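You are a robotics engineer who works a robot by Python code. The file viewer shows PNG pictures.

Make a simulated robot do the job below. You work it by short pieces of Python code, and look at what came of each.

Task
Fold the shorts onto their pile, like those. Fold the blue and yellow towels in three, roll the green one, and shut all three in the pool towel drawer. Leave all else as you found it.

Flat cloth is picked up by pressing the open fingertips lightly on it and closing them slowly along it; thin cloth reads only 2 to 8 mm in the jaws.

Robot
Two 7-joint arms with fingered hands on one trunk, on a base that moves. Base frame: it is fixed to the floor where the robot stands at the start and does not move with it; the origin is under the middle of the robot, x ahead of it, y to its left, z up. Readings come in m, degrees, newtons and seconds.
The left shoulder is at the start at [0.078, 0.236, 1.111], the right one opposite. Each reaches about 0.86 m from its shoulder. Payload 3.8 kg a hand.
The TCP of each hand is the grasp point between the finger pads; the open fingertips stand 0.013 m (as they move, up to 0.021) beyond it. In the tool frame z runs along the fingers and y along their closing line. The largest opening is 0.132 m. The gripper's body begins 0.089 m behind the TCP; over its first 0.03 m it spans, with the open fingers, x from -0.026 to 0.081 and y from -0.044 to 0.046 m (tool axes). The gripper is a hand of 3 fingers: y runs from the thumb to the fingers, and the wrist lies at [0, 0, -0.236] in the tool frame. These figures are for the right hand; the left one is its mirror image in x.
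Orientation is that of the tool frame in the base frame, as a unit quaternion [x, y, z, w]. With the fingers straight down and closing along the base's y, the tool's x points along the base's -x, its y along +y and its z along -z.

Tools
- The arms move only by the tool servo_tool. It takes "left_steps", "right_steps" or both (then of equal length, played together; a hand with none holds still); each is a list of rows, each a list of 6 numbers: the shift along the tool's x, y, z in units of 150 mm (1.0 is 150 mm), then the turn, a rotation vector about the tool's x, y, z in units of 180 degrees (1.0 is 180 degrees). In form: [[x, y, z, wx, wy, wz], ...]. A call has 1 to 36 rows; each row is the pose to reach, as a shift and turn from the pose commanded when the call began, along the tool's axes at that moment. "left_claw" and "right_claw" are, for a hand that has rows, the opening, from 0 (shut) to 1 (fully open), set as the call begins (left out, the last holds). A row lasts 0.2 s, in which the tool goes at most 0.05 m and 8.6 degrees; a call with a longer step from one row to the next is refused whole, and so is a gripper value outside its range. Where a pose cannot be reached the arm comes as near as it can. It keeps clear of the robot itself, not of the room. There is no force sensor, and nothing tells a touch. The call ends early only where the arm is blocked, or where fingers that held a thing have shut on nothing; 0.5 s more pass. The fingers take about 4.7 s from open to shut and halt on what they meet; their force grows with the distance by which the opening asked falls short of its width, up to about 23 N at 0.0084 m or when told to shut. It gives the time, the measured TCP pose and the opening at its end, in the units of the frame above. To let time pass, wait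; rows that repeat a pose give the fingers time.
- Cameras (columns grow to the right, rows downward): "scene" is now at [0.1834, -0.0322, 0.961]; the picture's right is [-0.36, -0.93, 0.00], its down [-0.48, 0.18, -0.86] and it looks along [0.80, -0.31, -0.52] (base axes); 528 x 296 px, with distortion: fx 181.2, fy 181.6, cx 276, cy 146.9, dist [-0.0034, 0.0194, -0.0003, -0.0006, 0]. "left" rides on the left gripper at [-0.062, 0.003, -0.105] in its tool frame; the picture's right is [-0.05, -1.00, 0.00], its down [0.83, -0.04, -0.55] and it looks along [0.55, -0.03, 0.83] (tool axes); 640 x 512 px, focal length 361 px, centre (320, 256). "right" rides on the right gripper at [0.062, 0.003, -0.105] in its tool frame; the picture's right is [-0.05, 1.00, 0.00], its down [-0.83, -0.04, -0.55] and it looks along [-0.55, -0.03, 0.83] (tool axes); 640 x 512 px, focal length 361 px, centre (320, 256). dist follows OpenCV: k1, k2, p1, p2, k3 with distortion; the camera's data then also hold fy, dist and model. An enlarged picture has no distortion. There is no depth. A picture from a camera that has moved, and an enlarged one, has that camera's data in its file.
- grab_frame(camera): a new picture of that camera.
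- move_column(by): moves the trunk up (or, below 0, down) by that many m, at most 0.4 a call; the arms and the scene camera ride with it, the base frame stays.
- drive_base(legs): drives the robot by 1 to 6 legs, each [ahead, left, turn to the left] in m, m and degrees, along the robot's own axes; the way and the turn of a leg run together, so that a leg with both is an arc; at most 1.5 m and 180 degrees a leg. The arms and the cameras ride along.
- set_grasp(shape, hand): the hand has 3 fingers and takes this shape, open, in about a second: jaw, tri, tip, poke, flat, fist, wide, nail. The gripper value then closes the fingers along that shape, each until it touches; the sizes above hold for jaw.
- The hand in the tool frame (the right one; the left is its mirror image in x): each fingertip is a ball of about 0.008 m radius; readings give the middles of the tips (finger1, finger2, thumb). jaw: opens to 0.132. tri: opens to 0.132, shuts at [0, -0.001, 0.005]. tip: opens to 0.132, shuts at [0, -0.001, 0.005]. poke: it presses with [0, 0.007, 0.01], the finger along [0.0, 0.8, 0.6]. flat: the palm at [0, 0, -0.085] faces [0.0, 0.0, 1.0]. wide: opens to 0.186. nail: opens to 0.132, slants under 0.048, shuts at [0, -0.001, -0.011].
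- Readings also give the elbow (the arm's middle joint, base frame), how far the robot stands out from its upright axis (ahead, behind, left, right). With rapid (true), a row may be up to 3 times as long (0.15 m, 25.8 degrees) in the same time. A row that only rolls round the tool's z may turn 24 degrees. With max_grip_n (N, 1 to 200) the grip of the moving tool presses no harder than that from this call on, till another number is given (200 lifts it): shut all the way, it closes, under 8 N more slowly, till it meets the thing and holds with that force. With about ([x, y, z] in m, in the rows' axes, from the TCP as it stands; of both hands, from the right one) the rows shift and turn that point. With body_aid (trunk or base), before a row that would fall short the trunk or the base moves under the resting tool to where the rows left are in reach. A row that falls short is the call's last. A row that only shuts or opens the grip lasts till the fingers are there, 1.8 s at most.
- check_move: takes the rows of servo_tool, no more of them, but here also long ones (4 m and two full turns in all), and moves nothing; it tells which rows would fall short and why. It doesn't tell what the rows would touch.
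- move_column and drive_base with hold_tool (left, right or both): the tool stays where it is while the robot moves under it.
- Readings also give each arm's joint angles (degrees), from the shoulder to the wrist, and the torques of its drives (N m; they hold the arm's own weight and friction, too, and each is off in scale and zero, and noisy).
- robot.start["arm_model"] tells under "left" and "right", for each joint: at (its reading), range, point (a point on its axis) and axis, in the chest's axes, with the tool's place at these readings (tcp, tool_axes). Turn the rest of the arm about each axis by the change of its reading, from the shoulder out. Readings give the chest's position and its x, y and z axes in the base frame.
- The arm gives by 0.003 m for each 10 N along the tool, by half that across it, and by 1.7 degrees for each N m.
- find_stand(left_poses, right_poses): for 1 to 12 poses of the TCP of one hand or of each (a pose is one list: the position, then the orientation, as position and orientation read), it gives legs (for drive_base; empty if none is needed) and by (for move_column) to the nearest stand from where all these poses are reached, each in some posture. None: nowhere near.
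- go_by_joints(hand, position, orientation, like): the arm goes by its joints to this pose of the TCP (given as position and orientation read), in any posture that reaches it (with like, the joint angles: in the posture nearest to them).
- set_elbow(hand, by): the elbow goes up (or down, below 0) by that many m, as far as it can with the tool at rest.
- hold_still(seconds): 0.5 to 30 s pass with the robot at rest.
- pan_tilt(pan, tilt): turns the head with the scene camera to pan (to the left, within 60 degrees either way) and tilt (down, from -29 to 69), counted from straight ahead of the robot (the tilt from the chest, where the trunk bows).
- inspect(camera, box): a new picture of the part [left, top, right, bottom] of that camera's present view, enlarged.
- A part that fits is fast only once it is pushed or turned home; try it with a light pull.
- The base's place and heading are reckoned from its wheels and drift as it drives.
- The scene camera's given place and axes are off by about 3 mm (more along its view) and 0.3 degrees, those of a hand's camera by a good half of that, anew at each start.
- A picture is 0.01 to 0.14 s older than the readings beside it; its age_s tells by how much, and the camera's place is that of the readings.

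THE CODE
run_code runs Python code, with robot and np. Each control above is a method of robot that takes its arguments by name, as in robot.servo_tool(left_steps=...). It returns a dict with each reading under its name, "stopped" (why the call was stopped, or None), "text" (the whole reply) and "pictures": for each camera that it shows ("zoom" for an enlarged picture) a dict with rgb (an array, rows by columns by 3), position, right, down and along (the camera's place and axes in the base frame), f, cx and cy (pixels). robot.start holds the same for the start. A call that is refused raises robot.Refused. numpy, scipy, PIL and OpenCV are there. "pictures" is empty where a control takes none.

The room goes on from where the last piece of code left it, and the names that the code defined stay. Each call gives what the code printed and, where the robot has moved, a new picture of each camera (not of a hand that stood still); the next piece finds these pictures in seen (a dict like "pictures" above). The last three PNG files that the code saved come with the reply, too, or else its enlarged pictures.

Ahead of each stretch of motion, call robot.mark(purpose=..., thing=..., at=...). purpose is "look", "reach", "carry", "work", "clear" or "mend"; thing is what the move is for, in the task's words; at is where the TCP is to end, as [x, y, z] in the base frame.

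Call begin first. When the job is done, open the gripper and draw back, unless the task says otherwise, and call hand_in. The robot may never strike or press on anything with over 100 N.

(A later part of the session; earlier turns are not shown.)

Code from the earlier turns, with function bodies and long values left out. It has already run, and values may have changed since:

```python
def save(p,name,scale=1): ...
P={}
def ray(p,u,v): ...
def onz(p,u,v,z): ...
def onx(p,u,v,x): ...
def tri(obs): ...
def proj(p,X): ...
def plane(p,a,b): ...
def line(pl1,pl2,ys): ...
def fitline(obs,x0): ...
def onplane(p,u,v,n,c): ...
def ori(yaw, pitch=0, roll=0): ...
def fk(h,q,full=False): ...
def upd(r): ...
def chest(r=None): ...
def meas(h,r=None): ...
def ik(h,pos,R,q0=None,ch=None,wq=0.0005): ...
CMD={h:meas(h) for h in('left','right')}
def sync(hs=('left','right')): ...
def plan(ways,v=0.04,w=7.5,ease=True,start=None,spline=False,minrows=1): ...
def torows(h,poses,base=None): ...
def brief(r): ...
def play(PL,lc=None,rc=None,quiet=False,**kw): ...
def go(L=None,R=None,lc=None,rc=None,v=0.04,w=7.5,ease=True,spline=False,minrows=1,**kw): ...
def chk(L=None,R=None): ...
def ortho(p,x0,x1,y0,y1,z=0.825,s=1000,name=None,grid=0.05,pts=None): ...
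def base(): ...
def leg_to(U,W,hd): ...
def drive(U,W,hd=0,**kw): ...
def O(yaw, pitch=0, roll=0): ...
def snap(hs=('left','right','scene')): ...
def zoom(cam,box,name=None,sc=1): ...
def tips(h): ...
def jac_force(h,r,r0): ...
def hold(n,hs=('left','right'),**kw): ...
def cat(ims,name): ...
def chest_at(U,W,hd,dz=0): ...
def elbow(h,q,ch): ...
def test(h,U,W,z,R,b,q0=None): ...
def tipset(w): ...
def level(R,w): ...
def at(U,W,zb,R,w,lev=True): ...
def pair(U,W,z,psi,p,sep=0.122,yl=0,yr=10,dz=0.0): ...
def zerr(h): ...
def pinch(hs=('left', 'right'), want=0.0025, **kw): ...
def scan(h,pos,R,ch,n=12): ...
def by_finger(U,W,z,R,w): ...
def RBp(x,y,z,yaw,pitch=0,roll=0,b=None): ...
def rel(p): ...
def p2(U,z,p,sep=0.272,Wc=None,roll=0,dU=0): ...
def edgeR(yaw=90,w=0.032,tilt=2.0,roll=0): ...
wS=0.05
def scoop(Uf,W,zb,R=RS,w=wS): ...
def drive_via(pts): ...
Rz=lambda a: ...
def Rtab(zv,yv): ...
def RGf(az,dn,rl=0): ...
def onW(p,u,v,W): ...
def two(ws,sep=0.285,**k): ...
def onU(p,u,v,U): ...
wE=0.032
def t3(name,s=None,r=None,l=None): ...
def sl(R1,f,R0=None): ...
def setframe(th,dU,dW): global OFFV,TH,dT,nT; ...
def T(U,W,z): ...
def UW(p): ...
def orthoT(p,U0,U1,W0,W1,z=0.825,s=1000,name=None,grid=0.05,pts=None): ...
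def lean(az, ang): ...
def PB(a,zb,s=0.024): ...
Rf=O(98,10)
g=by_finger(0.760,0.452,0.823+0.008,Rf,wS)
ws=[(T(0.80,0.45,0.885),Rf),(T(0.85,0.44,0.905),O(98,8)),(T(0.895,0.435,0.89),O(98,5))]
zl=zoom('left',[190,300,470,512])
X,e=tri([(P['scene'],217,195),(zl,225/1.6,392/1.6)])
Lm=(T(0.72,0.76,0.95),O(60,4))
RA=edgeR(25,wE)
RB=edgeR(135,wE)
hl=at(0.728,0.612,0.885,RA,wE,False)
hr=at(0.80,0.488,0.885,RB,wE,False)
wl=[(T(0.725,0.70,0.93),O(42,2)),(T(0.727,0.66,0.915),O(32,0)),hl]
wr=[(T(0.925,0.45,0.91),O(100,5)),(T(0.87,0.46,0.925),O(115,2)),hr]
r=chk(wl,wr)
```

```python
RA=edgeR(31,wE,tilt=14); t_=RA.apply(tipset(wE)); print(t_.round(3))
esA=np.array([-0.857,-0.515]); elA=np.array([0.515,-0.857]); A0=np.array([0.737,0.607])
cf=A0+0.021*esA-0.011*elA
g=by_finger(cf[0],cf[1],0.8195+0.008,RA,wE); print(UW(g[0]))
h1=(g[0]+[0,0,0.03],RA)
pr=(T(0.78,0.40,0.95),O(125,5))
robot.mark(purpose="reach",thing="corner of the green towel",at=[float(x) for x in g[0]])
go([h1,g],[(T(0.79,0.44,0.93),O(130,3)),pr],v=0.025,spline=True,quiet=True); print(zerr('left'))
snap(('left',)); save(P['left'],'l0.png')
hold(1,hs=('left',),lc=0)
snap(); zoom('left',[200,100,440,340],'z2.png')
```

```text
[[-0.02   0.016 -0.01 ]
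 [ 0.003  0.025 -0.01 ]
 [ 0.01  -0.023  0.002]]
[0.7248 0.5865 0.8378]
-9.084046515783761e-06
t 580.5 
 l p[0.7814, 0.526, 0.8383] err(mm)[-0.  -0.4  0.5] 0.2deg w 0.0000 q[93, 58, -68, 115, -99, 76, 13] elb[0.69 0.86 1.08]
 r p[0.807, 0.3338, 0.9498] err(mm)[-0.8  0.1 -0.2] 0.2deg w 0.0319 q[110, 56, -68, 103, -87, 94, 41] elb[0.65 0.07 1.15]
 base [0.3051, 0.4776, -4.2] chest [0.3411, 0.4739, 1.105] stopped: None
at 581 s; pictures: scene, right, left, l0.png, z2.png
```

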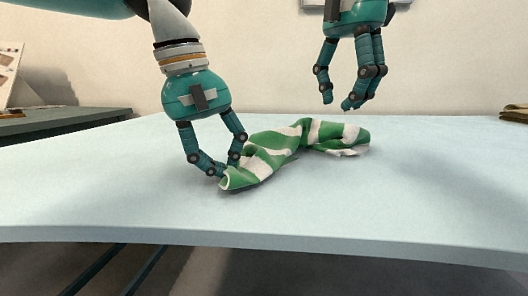

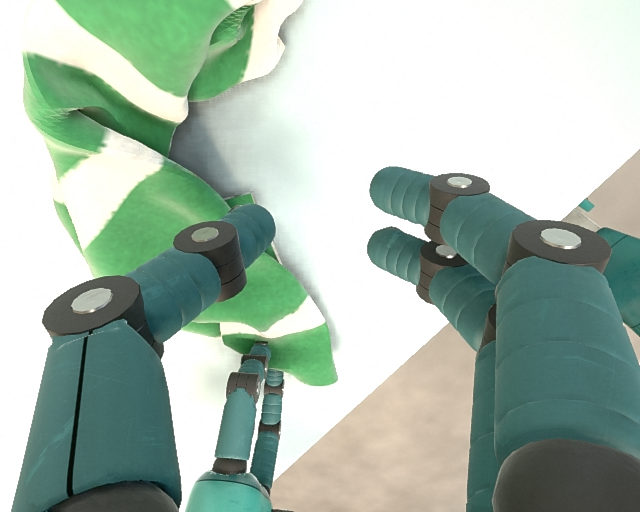

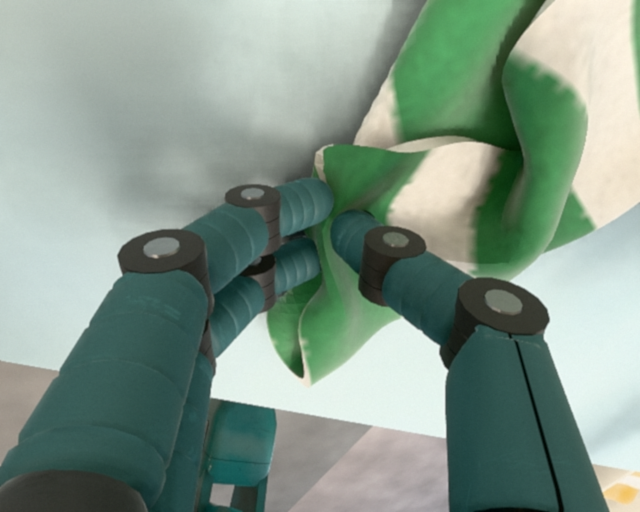

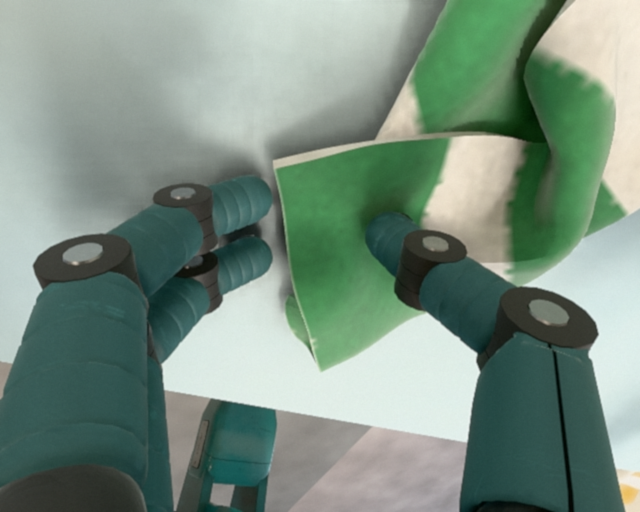

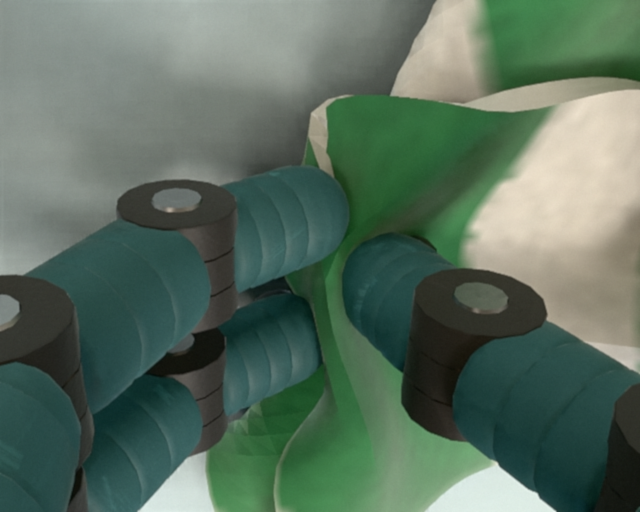

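```python
ws=[(T(0.73,0.59,0.88),RA),(T(0.76,0.62,0.96),O(50,5,-10)),(T(0.80,0.645,1.03),O(75,15,-8))]
robot.mark(purpose="work",thing="spread the green towel",at=[float(x) for x in ws[-1][0]])
go(L=ws,v=0.025,spline=True)
snap(); save(P['scene'],'s.png',2); save(P['right'],'r.png')
```

```text
t 583.1 
 l p[0.8645, 0.5725, 1.0305] err(mm)[-0.1 -0.3  0.5] 0.1deg w 0.0000 q[110, 65, -60, 101, -86, 90, 42] elb[0.68 0.87 1.17]
 r p[0.8071, 0.3339, 0.9496] err(mm)[-0.7  0.2 -0.4] 0.2deg w 0.0319 q[110, 56, -68, 103, -87, 94, 41] elb[0.65 0.07 1.15]
 base [0.3051, 0.4776, -4.2] chest [0.341, 0.4738, 1.1058] stopped: None
at 583 s; pictures: scene, left, s.png, r.png
```

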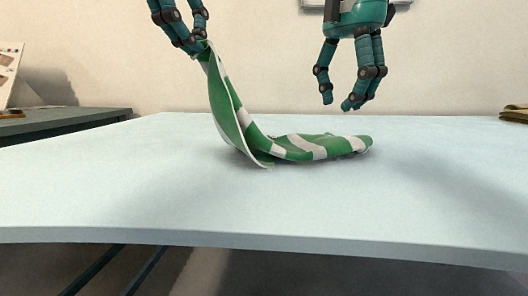

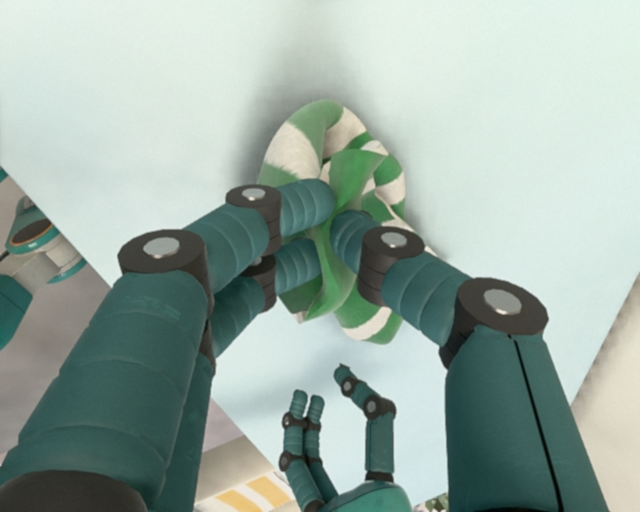

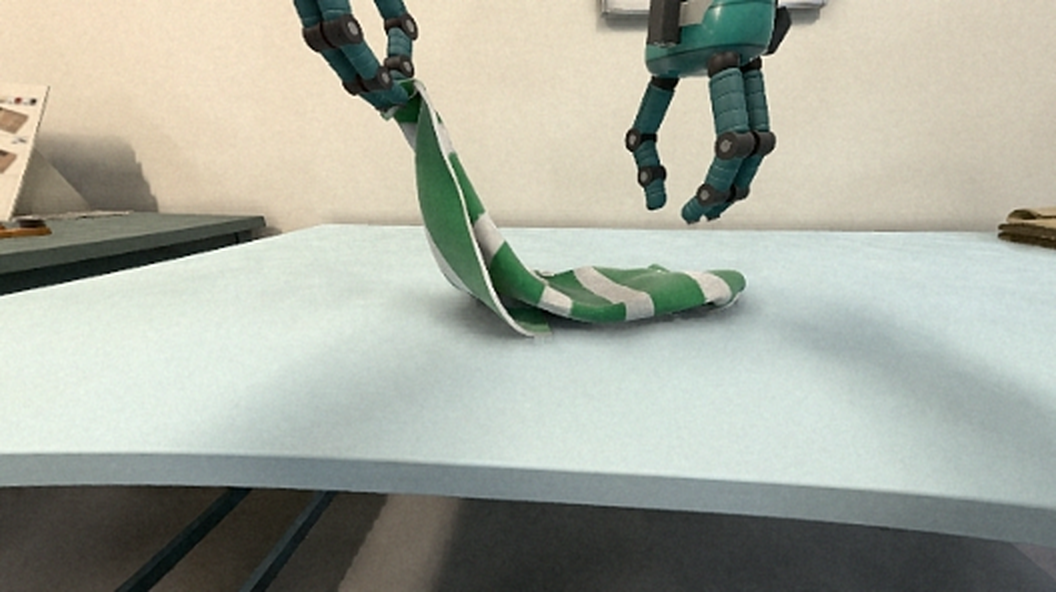

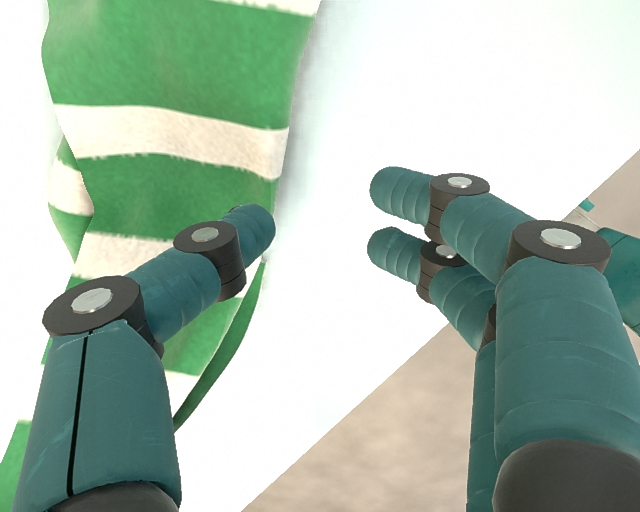

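```python
wl=[(T(0.86,0.58,1.22),O(88,42)),(T(0.87,0.53,1.47),Rz(-10)*O(90,70))]
wr=[(T(0.76,0.30,1.07),Rz(25)*O(100,42)),(T(0.77,0.27,1.21),Rz(40)*O(90,80))]
r=chk(wl,wr)
if 'every row' in r['text']:
    robot.mark(purpose="work",thing="spread the green towel",at=[float(x) for x in wl[-1][0]])
    go(wl,wr,v=0.03,spline=True,rc=0.32)
    upd(robot.pan_tilt(pan=-4,tilt=-15))
    snap(); save(P['scene'],'s.png',2); save(P['right'],'r.png')
```

```text
every row is in reach
left fingertips at the last pose, as now bent (base frame): [[0.924, 0.458, 1.465], [0.915, 0.436, 1.463], [0.924, 0.445, 1.479]]
right fingertips at the last pose, as now bent (base frame): [[0.784, 0.197, 1.185], [0.772, 0.217, 1.185], [0.785, 0.211, 1.234]]
t 587.5 
 l p[0.9156, 0.4477, 1.4702] err(mm)[-0.8 -0.8  0.2] 0.3deg w 0.0000 q[150, 44, -57, 66, -114, 83, 41] elb[0.64 0.72 1.34]
 r p[0.7776, 0.2061, 1.21] err(mm)[-0.6 -0.6  0. ] 0.2deg w 0.0418 q[102, 124, -60, 135, -78, 13, 18] elb[ 0.32 -0.06  1.23]
 base [0.3051, 0.4776, -4.2] chest [0.3411, 0.4738, 1.105] stopped: None
at 589 s; pictures: scene, right, left, s.png, r.png
```

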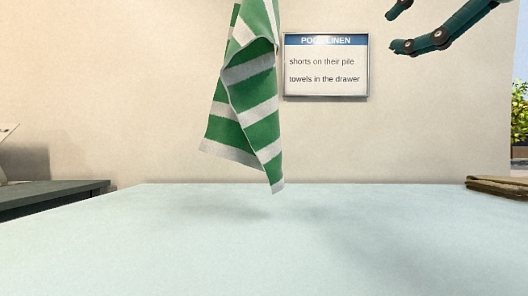

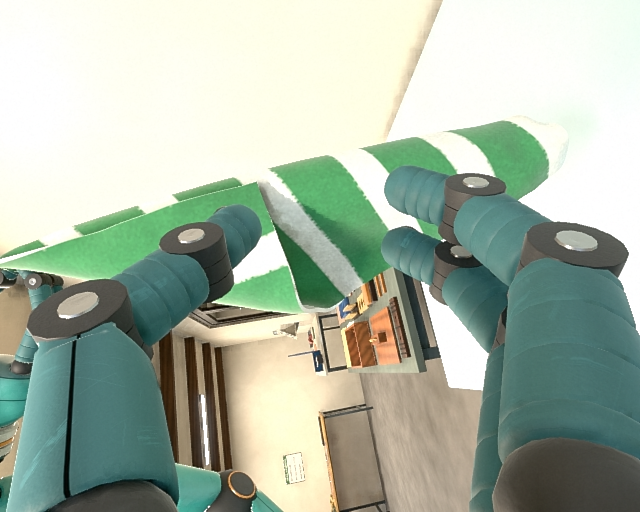

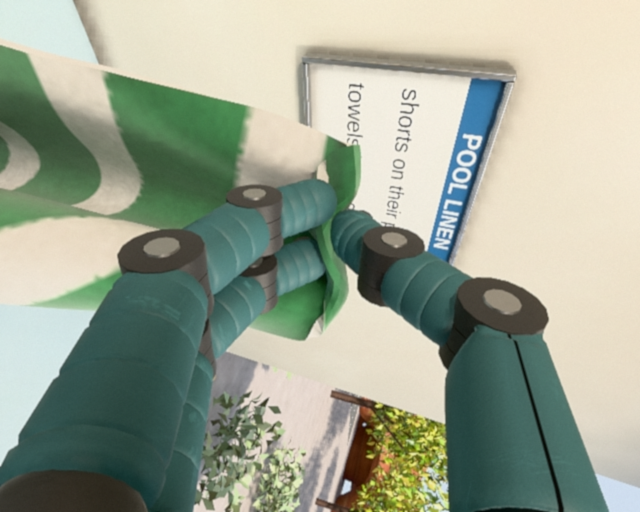

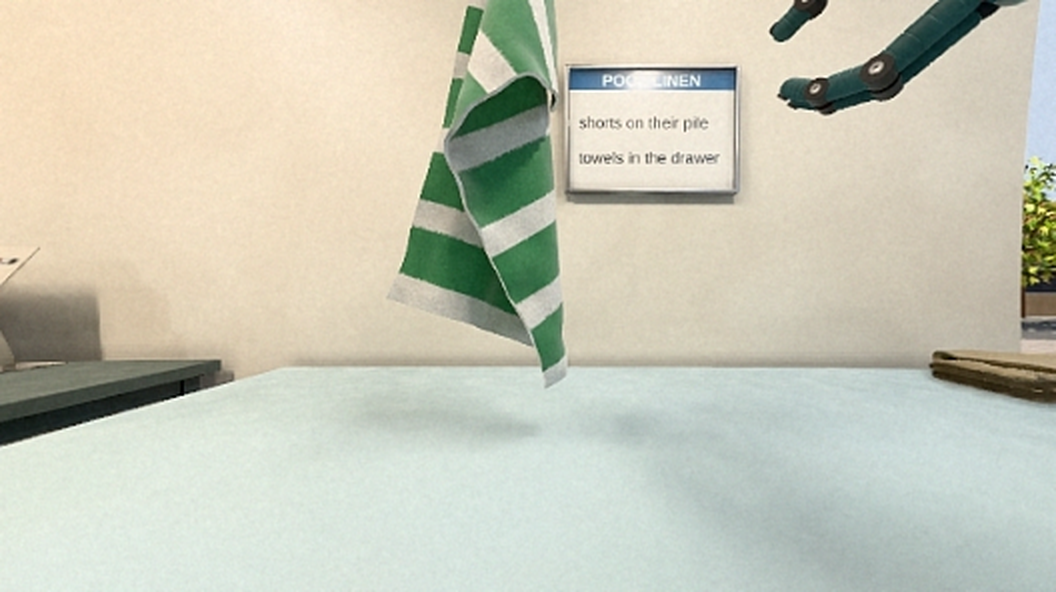

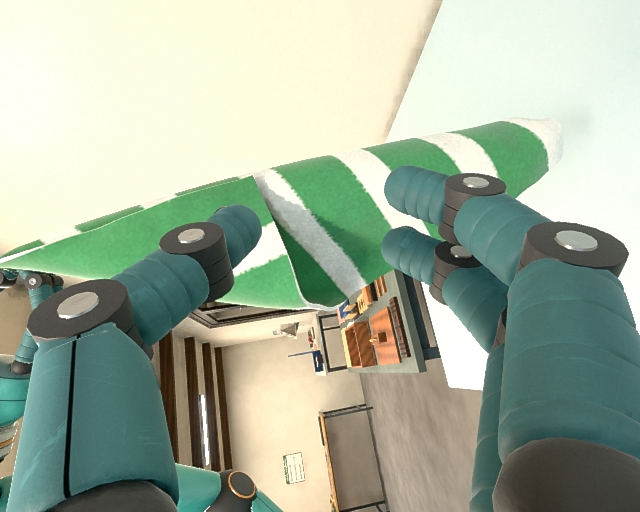

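```python
snap()
zs=zoom('scene',[205,0,325,85],'z1.png',2); zr=zoom('right',[190,140,400,320],'z2.png',1.6)
R1_={k:dict(P[k]) for k in P}
```

```text
at 593 s; pictures: z1.png, z2.png
```

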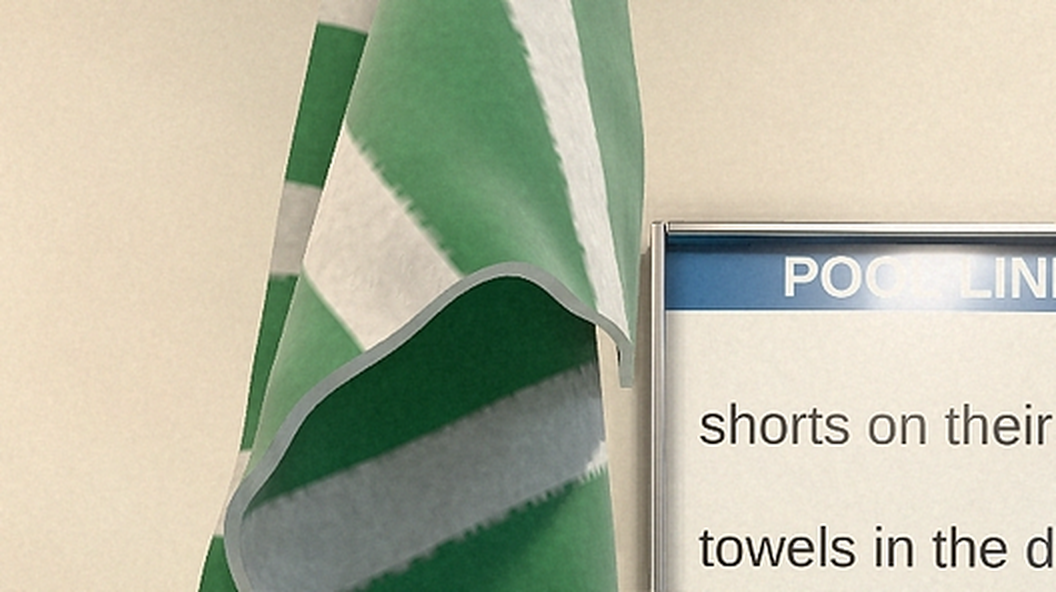

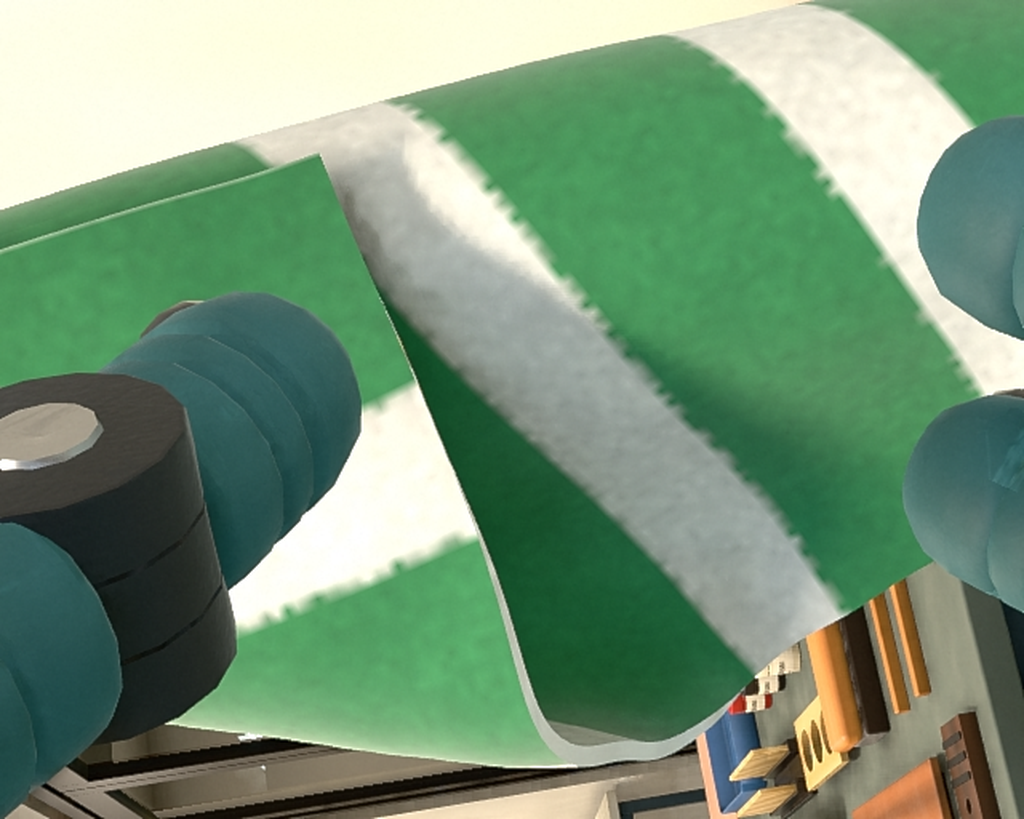

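```python
t3('B',(628,386),(319,155)); t3('s1',(632,345),(413,380)); t3('s2',(597,312),(478,537)); t3('front',(510,268),(560,760))
for az in (-60,-80,-100):
  for pit in (55,70,85):
    for pos in [(0.80,0.55,1.47),(0.75,0.50,1.47),(0.72,0.55,1.47)]:
        pl=(T(*pos),Rz(az)*O(90,pit)); r=robot.check_move(left_steps=torows('left',[pl])); print(az,pit,pos,r['text'][:90].split('\n')[0])
```

```text
B [0.9127 0.4709 1.238 ] [0.0008 0.0008]
s1 [0.8586 0.4701 1.2246] [0.0002 0.0002]
s2 [0.8262 0.4805 1.2164] [0.0007 0.0007]
front [0.7819 0.5023 1.2046] [0.0005 0.0005]
-60 55 (0.8, 0.55, 1.47) every row is in reach
-60 55 (0.75, 0.5, 1.47) every row is in reach
-60 55 (0.72, 0.55, 1.47) every row is in reach
-60 70 (0.8, 0.55, 1.47) every row is in reach
-60 70 (0.75, 0.5, 1.47) every row is in reach
-60 70 (0.72, 0.55, 1.47) every row is in reach
-60 85 (0.8, 0.55, 1.47) every row is in reach
-60 85 (0.75, 0.5, 1.47) every row is in reach
-60 85 (0.72, 0.55, 1.47) every row is in reach
-80 55 (0.8, 0.55, 1.47) left hand would fall short: row 1 (row 1: the arm is stretched; short by 0.014 m and 14.0 
-80 55 (0.75, 0.5, 1.47) every row is in reach
-80 55 (0.72, 0.55, 1.47) every row is in reach
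-80 70 (0.8, 0.55, 1.47) every row is in reach
-80 70 (0.75, 0.5, 1.47) every row is in reach
-80 70 (0.72, 0.55, 1.47) every row is in reach
-80 85 (0.8, 0.55, 1.47) every row is in reach
-80 85 (0.75, 0.5, 1.47) every row is in reach
-80 85 (0.72, 0.55, 1.47) every row is in reach
-100 55 (0.8, 0.55, 1.47) left hand would fall short: row 1 (row 1: the arm is stretched; short by 0.025 m and 33.0 
-100 55 (0.75, 0.5, 1.47) left hand would fall short: row 1 (row 1: the arm is stretched; short by 0.028 m and 22.0 
-100 55 (0.72, 0.55, 1.47) left hand would fall short: row 1 (row 1: the arm is stretched; short by 0.022 m and 14.0 
-100 70 (0.8, 0.55, 1.47) left hand would fall short: row 1 (row 1: the arm is stretched; short by 0.016 m and 20.0 
-100 70 (0.75, 0.5, 1.47) left hand would fall short: row 1 (row 1: the arm is stretched; short by 0.006 m and 4.0 d
-100 70 (0.72, 0.55, 1.47) every row is in reach
-100 85 (0.8, 0.55, 1.47) left hand would fall short: row 1 (row 1: the arm is stretched; short by 0.006 m and 7.0 d
-100 85 (0.75, 0.5, 1.47) every row is in reach
-100 85 (0.72, 0.55, 1.47) every row is in reach
at 598 s; pictures: scene
```

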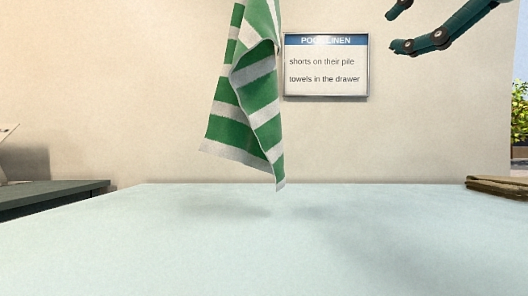

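```python
pl=(T(0.77,0.54,1.47),Rz(-92)*O(90,82))
pr=(T(0.76,0.30,1.225),Rz(62)*O(90,82))
r=chk(pl,pr)
if 'every row' in r['text']:
    robot.mark(purpose="reach",thing="second corner of the green towel",at=[float(x) for x in pr[0]])
    go(pl,pr,v=0.02,w=6)
    snap(); save(P['scene'],'s.png',2)
```

```text
every row is in reach
left fingertips at the last pose, as now bent (base frame): [[0.83, 0.466, 1.467], [0.806, 0.471, 1.465], [0.817, 0.467, 1.481]]
right fingertips at the last pose, as now bent (base frame): [[0.782, 0.231, 1.196], [0.763, 0.246, 1.196], [0.777, 0.244, 1.254]]
t 602.4 
 l p[0.8184, 0.4727, 1.4696] err(mm)[-0.7 -0.9 -0.4] 0.2deg w 0.0000 q[130, 44, -18, 44, -55, 90, -32] elb[0.69 0.75 1.26]
 r p[0.7721, 0.2373, 1.2252] err(mm)[-0.8 -0.5  0.2] 0.3deg w 0.0418 q[132, 116, -91, 123, -14, 28, -54] elb[ 0.36 -0.08  1.2 ]
 base [0.3051, 0.4776, -4.2] chest [0.3412, 0.4739, 1.105] stopped: None
at 603 s; pictures: scene, right, left, s.png
```

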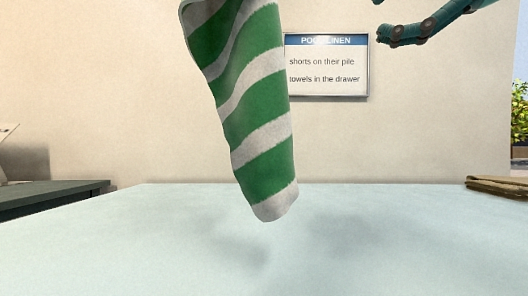

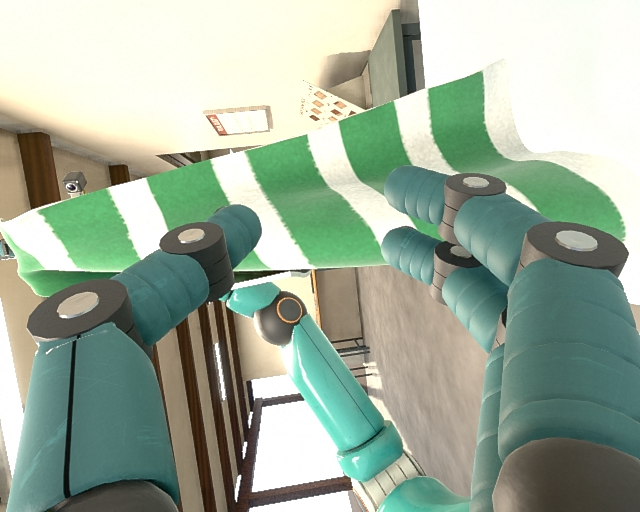

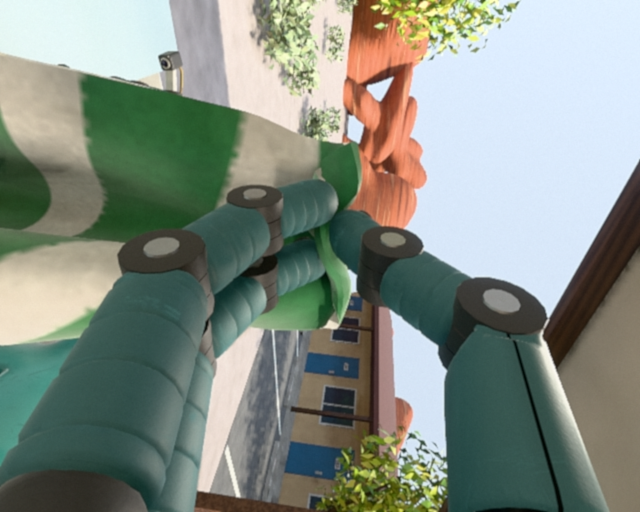

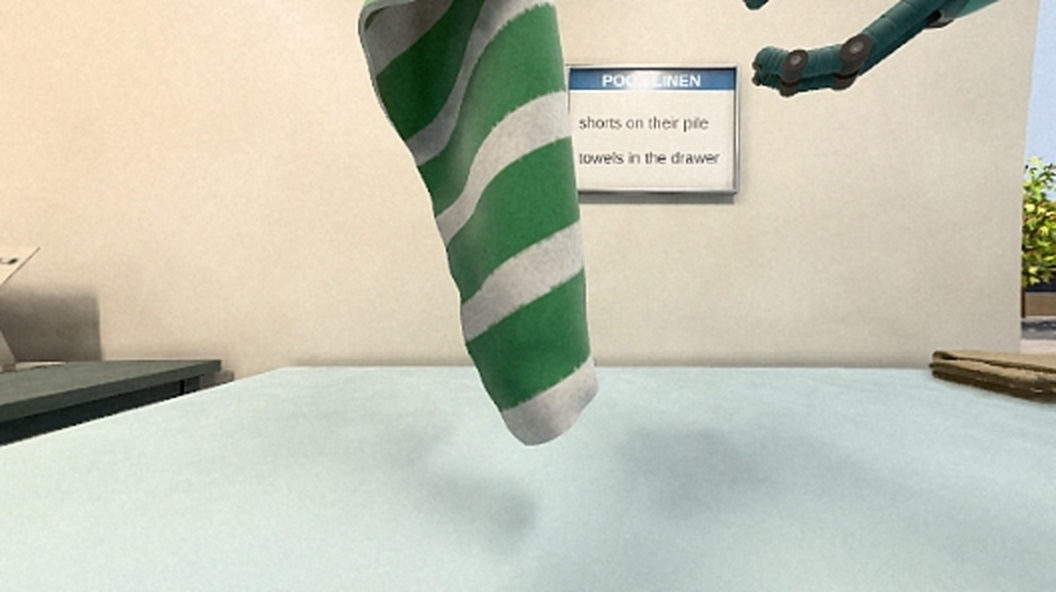

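```python
snap(); zr=zoom('right',[190,200,340,320],'z2.png',1.6); save(P['scene'],'s.png',2); save(P['right'],'r.png')
print(UW(P['right']['position']),UW(P['scene']['position']),P['scene']['along'])
```

```text
[0.764  0.1771 1.2363] [0.4545 0.4743 1.0103] [ 0.9901 -0.1404 -0.0019]
at 607 s; pictures: z2.png, s.png, r.png
```

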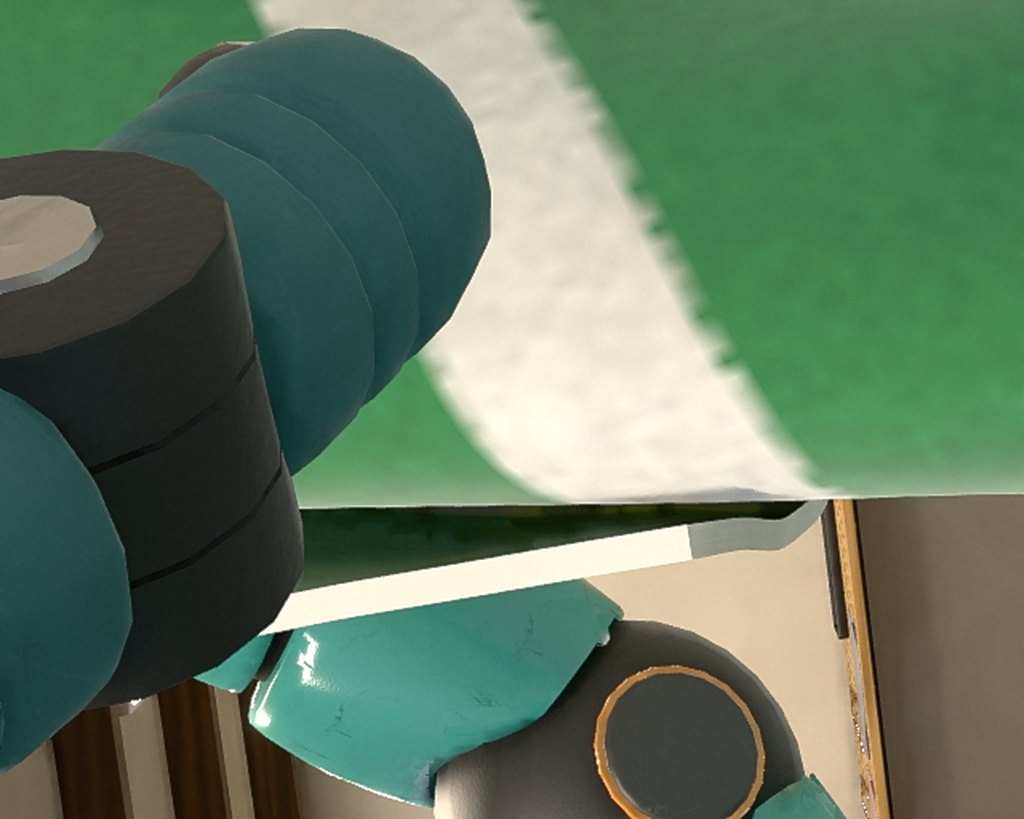

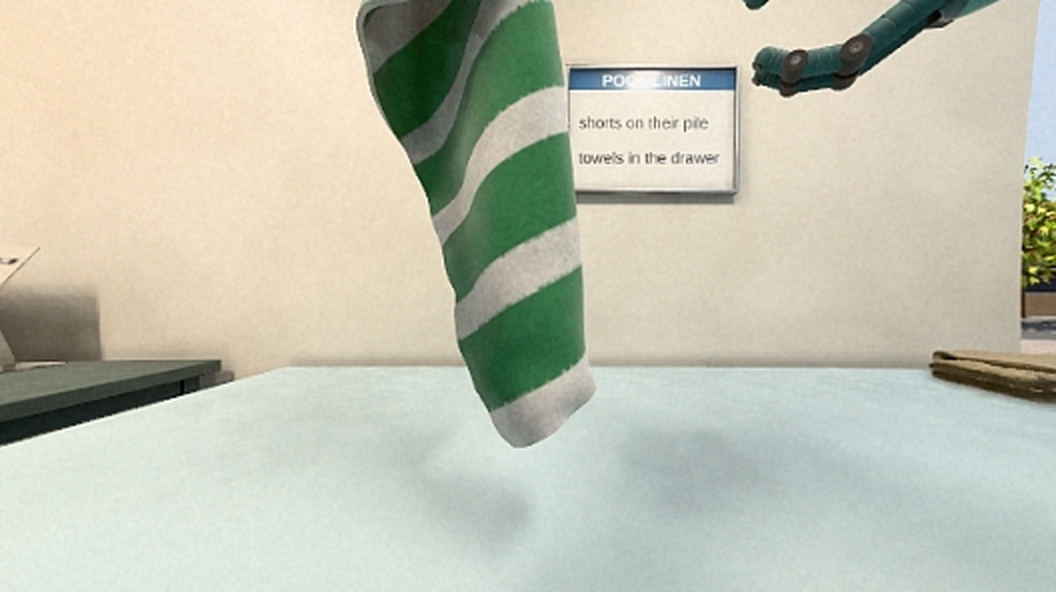

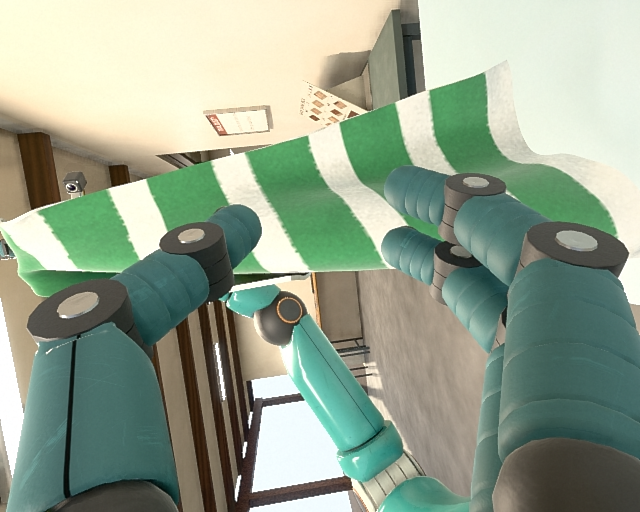

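```python
wl=[(T(0.845,0.57,1.45),Rz(-80)*O(90,86)),(T(0.835,0.575,1.42),Rz(-80)*O(90,86)),(T(0.79,0.585,1.38),Rz(-84)*O(90,84)),(T(0.755,0.59,1.325),Rz(-86)*O(90,80))]
RRg=Rtab((0.25,0.95,-0.2),(-1,0.25,0))
wr=[(T(0.755,0.33,1.20),sl(RRg,0.3,CMD['right'][1])),(T(0.75,0.34,1.19),sl(RRg,0.4,CMD['right'][1])),(T(0.73,0.38,1.16),sl(RRg,0.7,CMD['right'][1])),(T(0.71,0.42,1.135),RRg)]
r=chk(wl,wr)
if 'every row' in r['text']:
    robot.mark(purpose="reach",thing="second corner of the green towel",at=[float(x) for x in wr[-1][0]])
    go(wl[:1],wr[:1],v=0.012,quiet=True)
    go(wl[1:],wr[1:],v=0.02,spline=True)
    snap(); save(P['scene'],'s.png',2)
```

```text
every row is in reach
left fingertips at the last pose, as now bent (base frame): [[0.823, 0.519, 1.322], [0.799, 0.522, 1.32], [0.811, 0.518, 1.335]]
right fingertips at the last pose, as now bent (base frame): [[0.715, 0.378, 1.122], [0.717, 0.382, 1.146], [0.77, 0.356, 1.134]]
t 612.5 
 l p[0.8111, 0.5249, 1.3251] err(mm)[-0.7 -0.4  0.1] 0.2deg w 0.0000 q[98, 57, -12, 84, -51, 77, -26] elb[0.69 0.86 1.12]
 r p[0.7404, 0.3641, 1.1351] err(mm)[-1.2  0.1  0.1] 0.1deg w 0.0418 q[125, 102, -93, 134, 0, 15, 13] elb[ 0.44 -0.06  1.21]
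 base [0.3051, 0.4776, -4.2] chest [0.3411, 0.4738, 1.1052] stopped: None
at 613 s; pictures: scene, right, left, s.png
```

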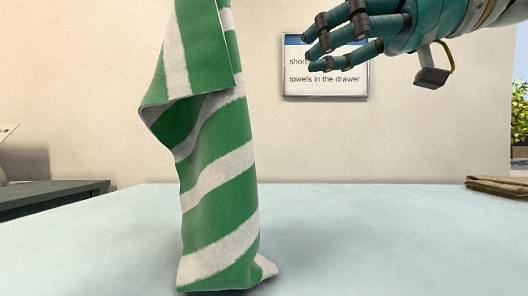

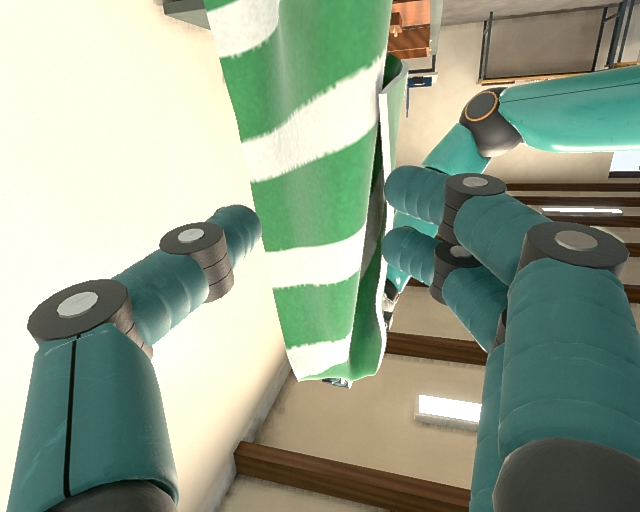

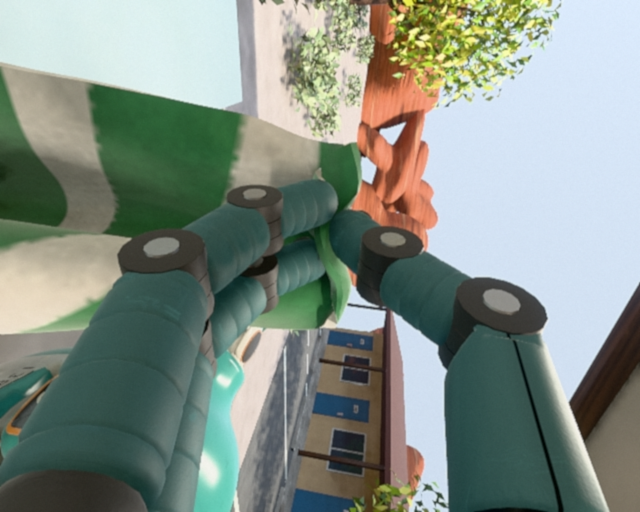

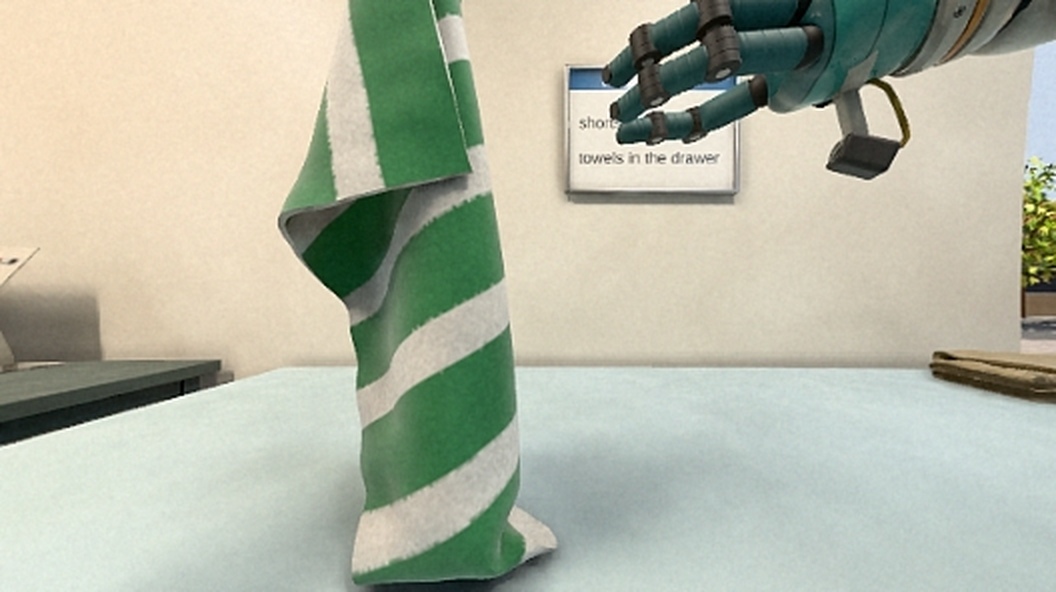

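```python
snap(); zs=zoom('scene',[150,0,290,115],'z1.png',2); zr=zoom('right',[290,40,470,220],'z2.png',1.6)
```

```text
at 615 s; pictures: z1.png, z2.png
```

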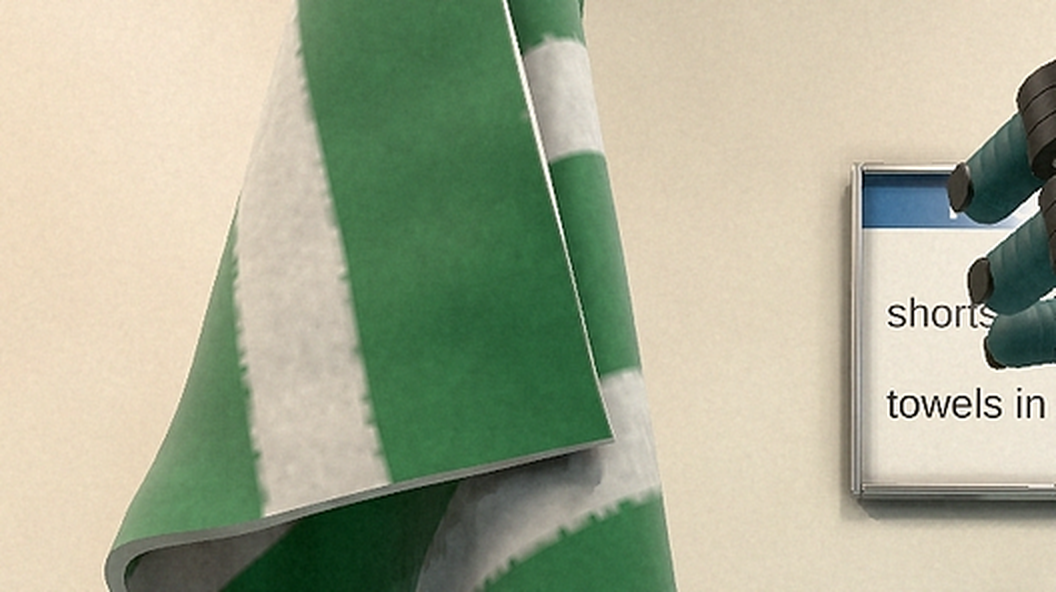

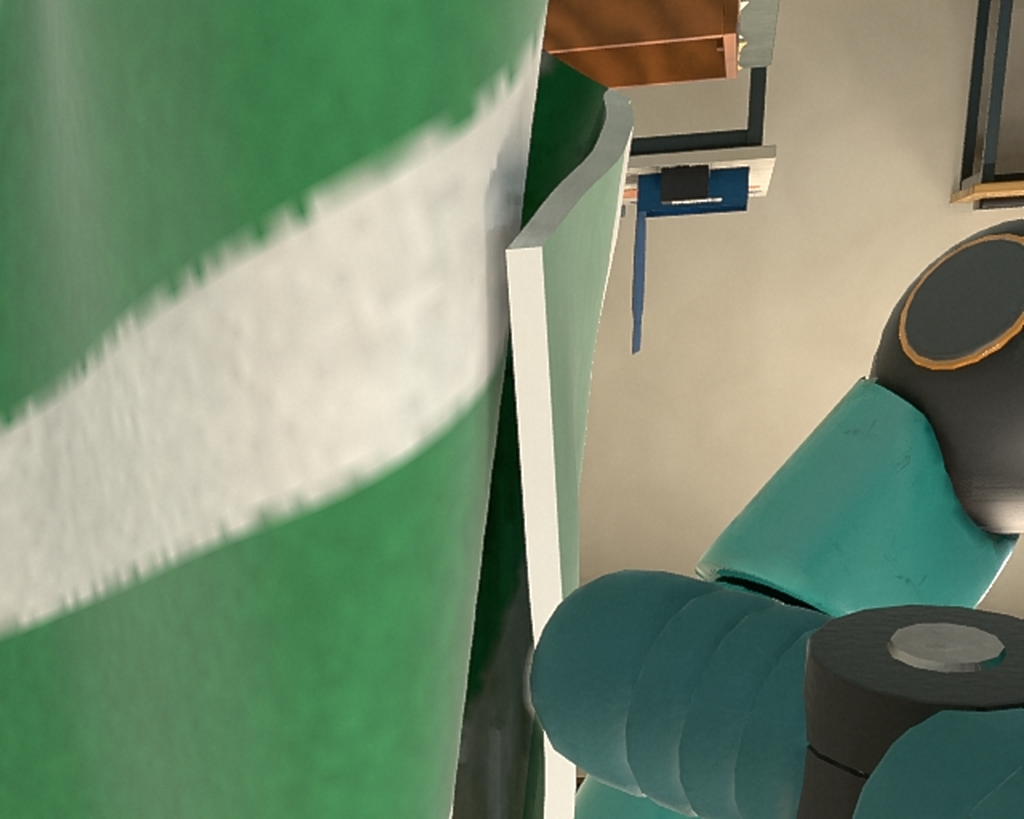

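```python
Bx=t3('B',(612,440),(542,248)); t3('long',(265,520),(618,160))
def epi(pa,ua,va,pb,line):
    best=None
    for f in np.linspace(0,1,200):
        u,v=np.array(line[0])*(1-f)+np.array(line[1])*f
        X,e=tri([(pa,ua,va),(pb,u,v)])
        if best is None or e[0]<best[1]: best=(UW(X).round(4),e[0])
    return best
for uv in [(552,420),(562,580),(575,800)]: print('hem',epi(zr,uv[0]/1.6,uv[1]/1.6,zs,[(612/2,440/2),(503/2,0)]))
for uv in [(508,260),(492,420),(478,580),(453,800)]: print('bodyfront',onW(zr,uv[0]/1.6,uv[1]/1.6,0.54).round(4))
for U in (0.76,0.78): print('body right',onU(zs,640/2,367/2,U).round(4),onU(zs,603/2,150/2,U).round(4))
print(tips('right'))
```

```text
B [0.6985 0.5301 1.0912] [0.001 0.001]
long [0.6959 0.6199 1.0733] [0.0021 0.0021]
hem (array([0.6975, 0.5347, 1.1107]), 0.00010399074436174946)
hem (array([0.6962, 0.5397, 1.1317]), 6.087630365798536e-05)
hem (array([0.6942, 0.5477, 1.1651]), 7.335764406163425e-05)
bodyfront [0.7041 0.54   1.0912]
bodyfront [0.706  0.54   1.1106]
bodyfront [0.7077 0.54   1.1316]
bodyfront [0.7112 0.54   1.1632]
body right [0.76   0.5353 1.1365] [0.76   0.5473 1.2069]
body right [0.78   0.5393 1.1447] [0.78   0.552  1.2198]
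[[0.6825 0.4298 1.1222]
 [0.6832 0.4343 1.1454]
 [0.739  0.4161 1.1351]]
at 615 s; pictures: none, as the robot has not moved
```

```python
def by_thumb(U,W,z,R,w): return T(U,W,z)-R.apply(tipset(w)[2]),R
wG=0.042
for az in (66,72,78):
    a=np.radians(az); RT=Rtab((np.cos(a),np.sin(a),-0.15),(-np.sin(a),np.cos(a),0))
    ws=[by_thumb(0.69,0.47,1.085,sl(RT,0.6,CMD['right'][1]),wG),by_thumb(0.675,0.53,1.055,RT,wG),by_thumb(0.685,0.585,1.05,RT,wG),by_thumb(0.718,0.585,1.052,RT,wG),by_thumb(0.717,0.585,1.102,RT,wG),by_thumb(0.695,0.553,1.112,RT,wG)]
    r=robot.check_move(right_steps=torows('right',ws)); print(az,r['text'][:200].split('\n')[0])
```

```text
66 right hand would fall short: row 1, 2, 3 (row 1: joint 4 at its end (1 is at the shoulder); short by 0.023 m and 2.0 degrees; another posture of the arm reaches the last pose; with body_aid the robot 
72 right hand would fall short: row 1, 2, 3 (row 1: joint 4 at its end (1 is at the shoulder); short by 0.01 m and 0.0 degrees; another posture of the arm reaches the last pose; with body_aid the robot l
78 every row is in reach
at 615 s; pictures: scene
```

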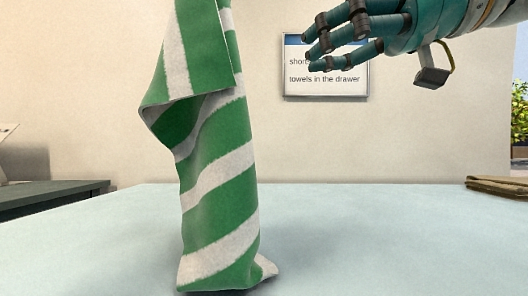

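```python
def RTf(az): a=np.radians(az); return Rtab((np.cos(a),np.sin(a),-0.15),(-np.sin(a),np.cos(a),0))
ws=[by_thumb(0.69,0.47,1.085,RTf(79),wG),by_thumb(0.675,0.53,1.055,RTf(78),wG),by_thumb(0.683,0.58,1.05,RTf(77),wG),by_thumb(0.714,0.585,1.052,RTf(74),wG)]
r=chk(R=ws)
if 'every row' in r['text']:
    robot.mark(purpose="reach",thing="second corner of the green towel",at=[float(x) for x in T(0.70,0.55,1.11)])
    go(R=ws,v=0.025,spline=True)
    snap(); zs=zoom('scene',[130,30,330,170],'z1.png',2)
```

```text
every row is in reach
right fingertips at the last pose, as now bent (base frame): [[0.716, 0.551, 1.04], [0.718, 0.554, 1.064], [0.77, 0.527, 1.052]]
t 617.7 
 l p[0.8112, 0.5246, 1.3247] err(mm)[-0.6 -0.7 -0.3] 0.2deg w 0.0000 q[98, 58, -12, 84, -51, 77, -27] elb[0.69 0.86 1.12]
 r p[0.7411, 0.5355, 1.0531] err(mm)[-0.5  0.   0.5] 0.1deg w 0.0418 q[70, 46, -39, 135, 44, -41, -60] elb[0.6  0.06 0.96]
 base [0.3051, 0.4776, -4.2] chest [0.3411, 0.4739, 1.105] stopped: None
at 618 s; pictures: scene, right, z1.png
```

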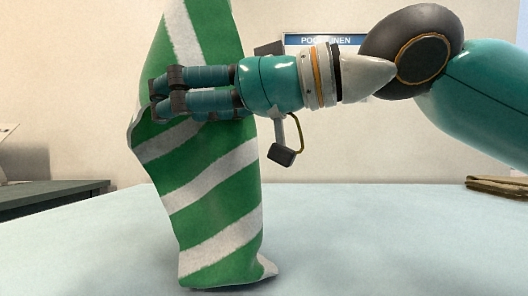

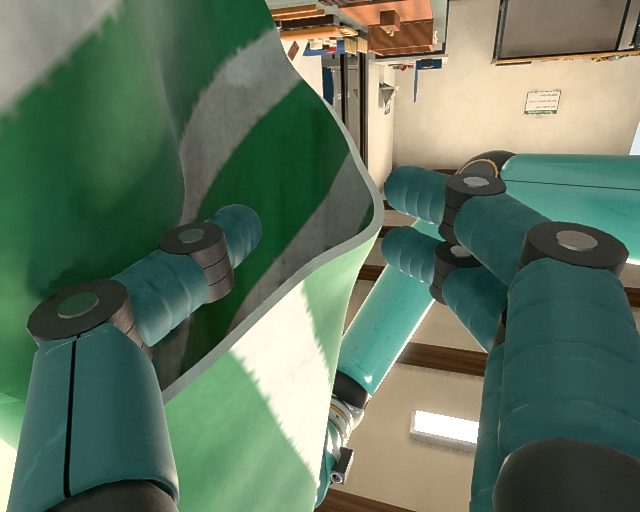

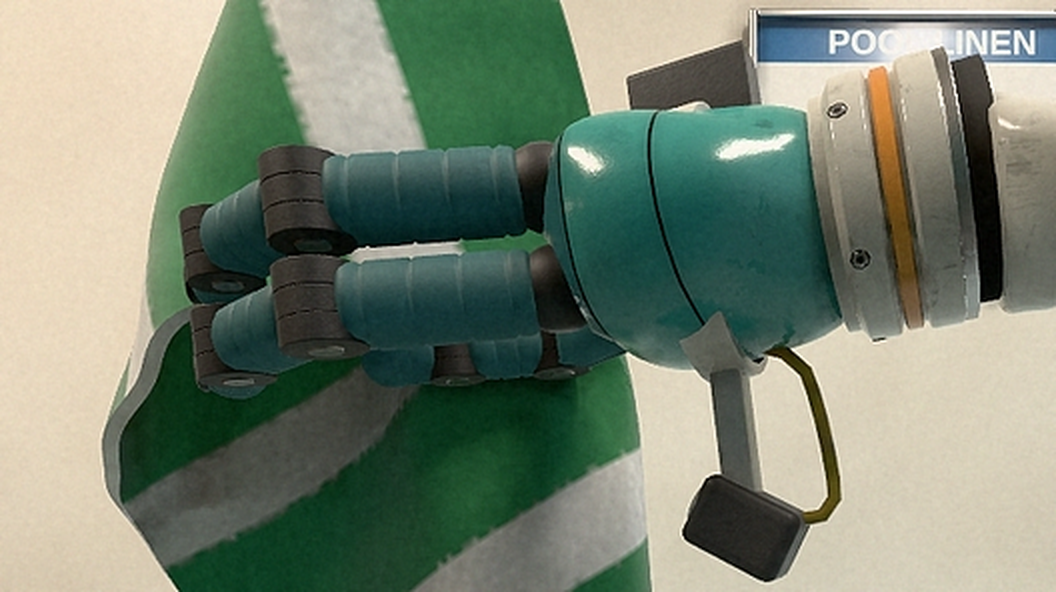

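```python
p=P['right']
for (u,v),z in [((165,395),1.088),((228,347),1.080),((305,275),1.074),((370,230),1.068)]: print(UW(onz(p,u,v,z)).round(4))
print('thumb',tips('right')[2],'dist joint',UW(onz(p,192,238,1.045)).round(4),'mid joint',UW(onz(p,78,305,1.047)).round(4))
X,e=tri([(p,305,275),(zs,380/2,250/2)]); print(UW(X),e)
X,e=tri([(p,228,347),(zs,465/2,245/2)]); print(UW(X),e)
```

```text
[0.7202 0.5424 1.088 ]
[0.7064 0.5579 1.08  ]
[0.6937 0.5972 1.074 ]
[0.6742 0.6333 1.068 ]
thumb [0.7137 0.5849 1.0532] dist joint [0.7137 0.5616 1.045 ] mid joint [0.7194 0.5279 1.047 ]
[0.6903 0.5856 1.0771] [0.00853160067521579, 0.008531600675215422]
[0.7137 0.5657 1.0915] [0.003073181974015961, 0.00307318197401593]
at 618 s; pictures: none, as the robot has not moved
```

```python
def RTf(az,el=-8.5): a=np.radians(az); return Rtab((np.cos(a),np.sin(a),np.tan(np.radians(el))),(-np.sin(a),np.cos(a),0))
ws=[by_thumb(0.717,0.588,1.075,RTf(80,4),wG),by_thumb(0.715,0.585,1.10,RTf(82,8),wG),by_thumb(0.70,0.572,1.112,RTf(84,2),wG)]
r=chk(R=ws)
q=None
for w_ in ws: q,e=ik('right',*w_,q); print(q,e,UW(elbow('right',q,chest())))
if 'every row' in r['text']:
    go(R=ws,v=0.015,w=4,spline=True)
    snap(); zs=zoom('scene',[130,10,330,150],'z1.png',2)
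```

```text
every row is in reach
right fingertips at the last pose, as now bent (base frame): [[0.698, 0.532, 1.1], [0.697, 0.532, 1.124], [0.754, 0.516, 1.112]]
[ 68.  50. -42. 130.  48. -18. -67.] 0.0 [0.613  0.1178 0.96  ]
[ 70.  52. -43. 129.  51. -12. -67.] 0.0 [0.6244 0.1095 0.98  ]
[ 78.  60. -45. 133.  60. -14. -66.] 0.0 [0.6373 0.0912 1.03  ]
t 622.6 
 l p[0.8113, 0.5246, 1.3245] err(mm)[-0.5 -0.7 -0.5] 0.3deg w 0.0000 q[98, 57, -12, 84, -51, 77, -27] elb[0.69 0.86 1.13]
 r p[0.7248, 0.5197, 1.1118] err(mm)[ 0.1  0.2 -0.1] 0.3deg w 0.0418 q[75, 58, -42, 133, 63, -16, -70] elb[0.59 0.01 1.02]
 base [0.3051, 0.4776, -4.2] chest [0.3409, 0.474, 1.1055] stopped: None
at 623 s; pictures: scene, right, z1.png
```

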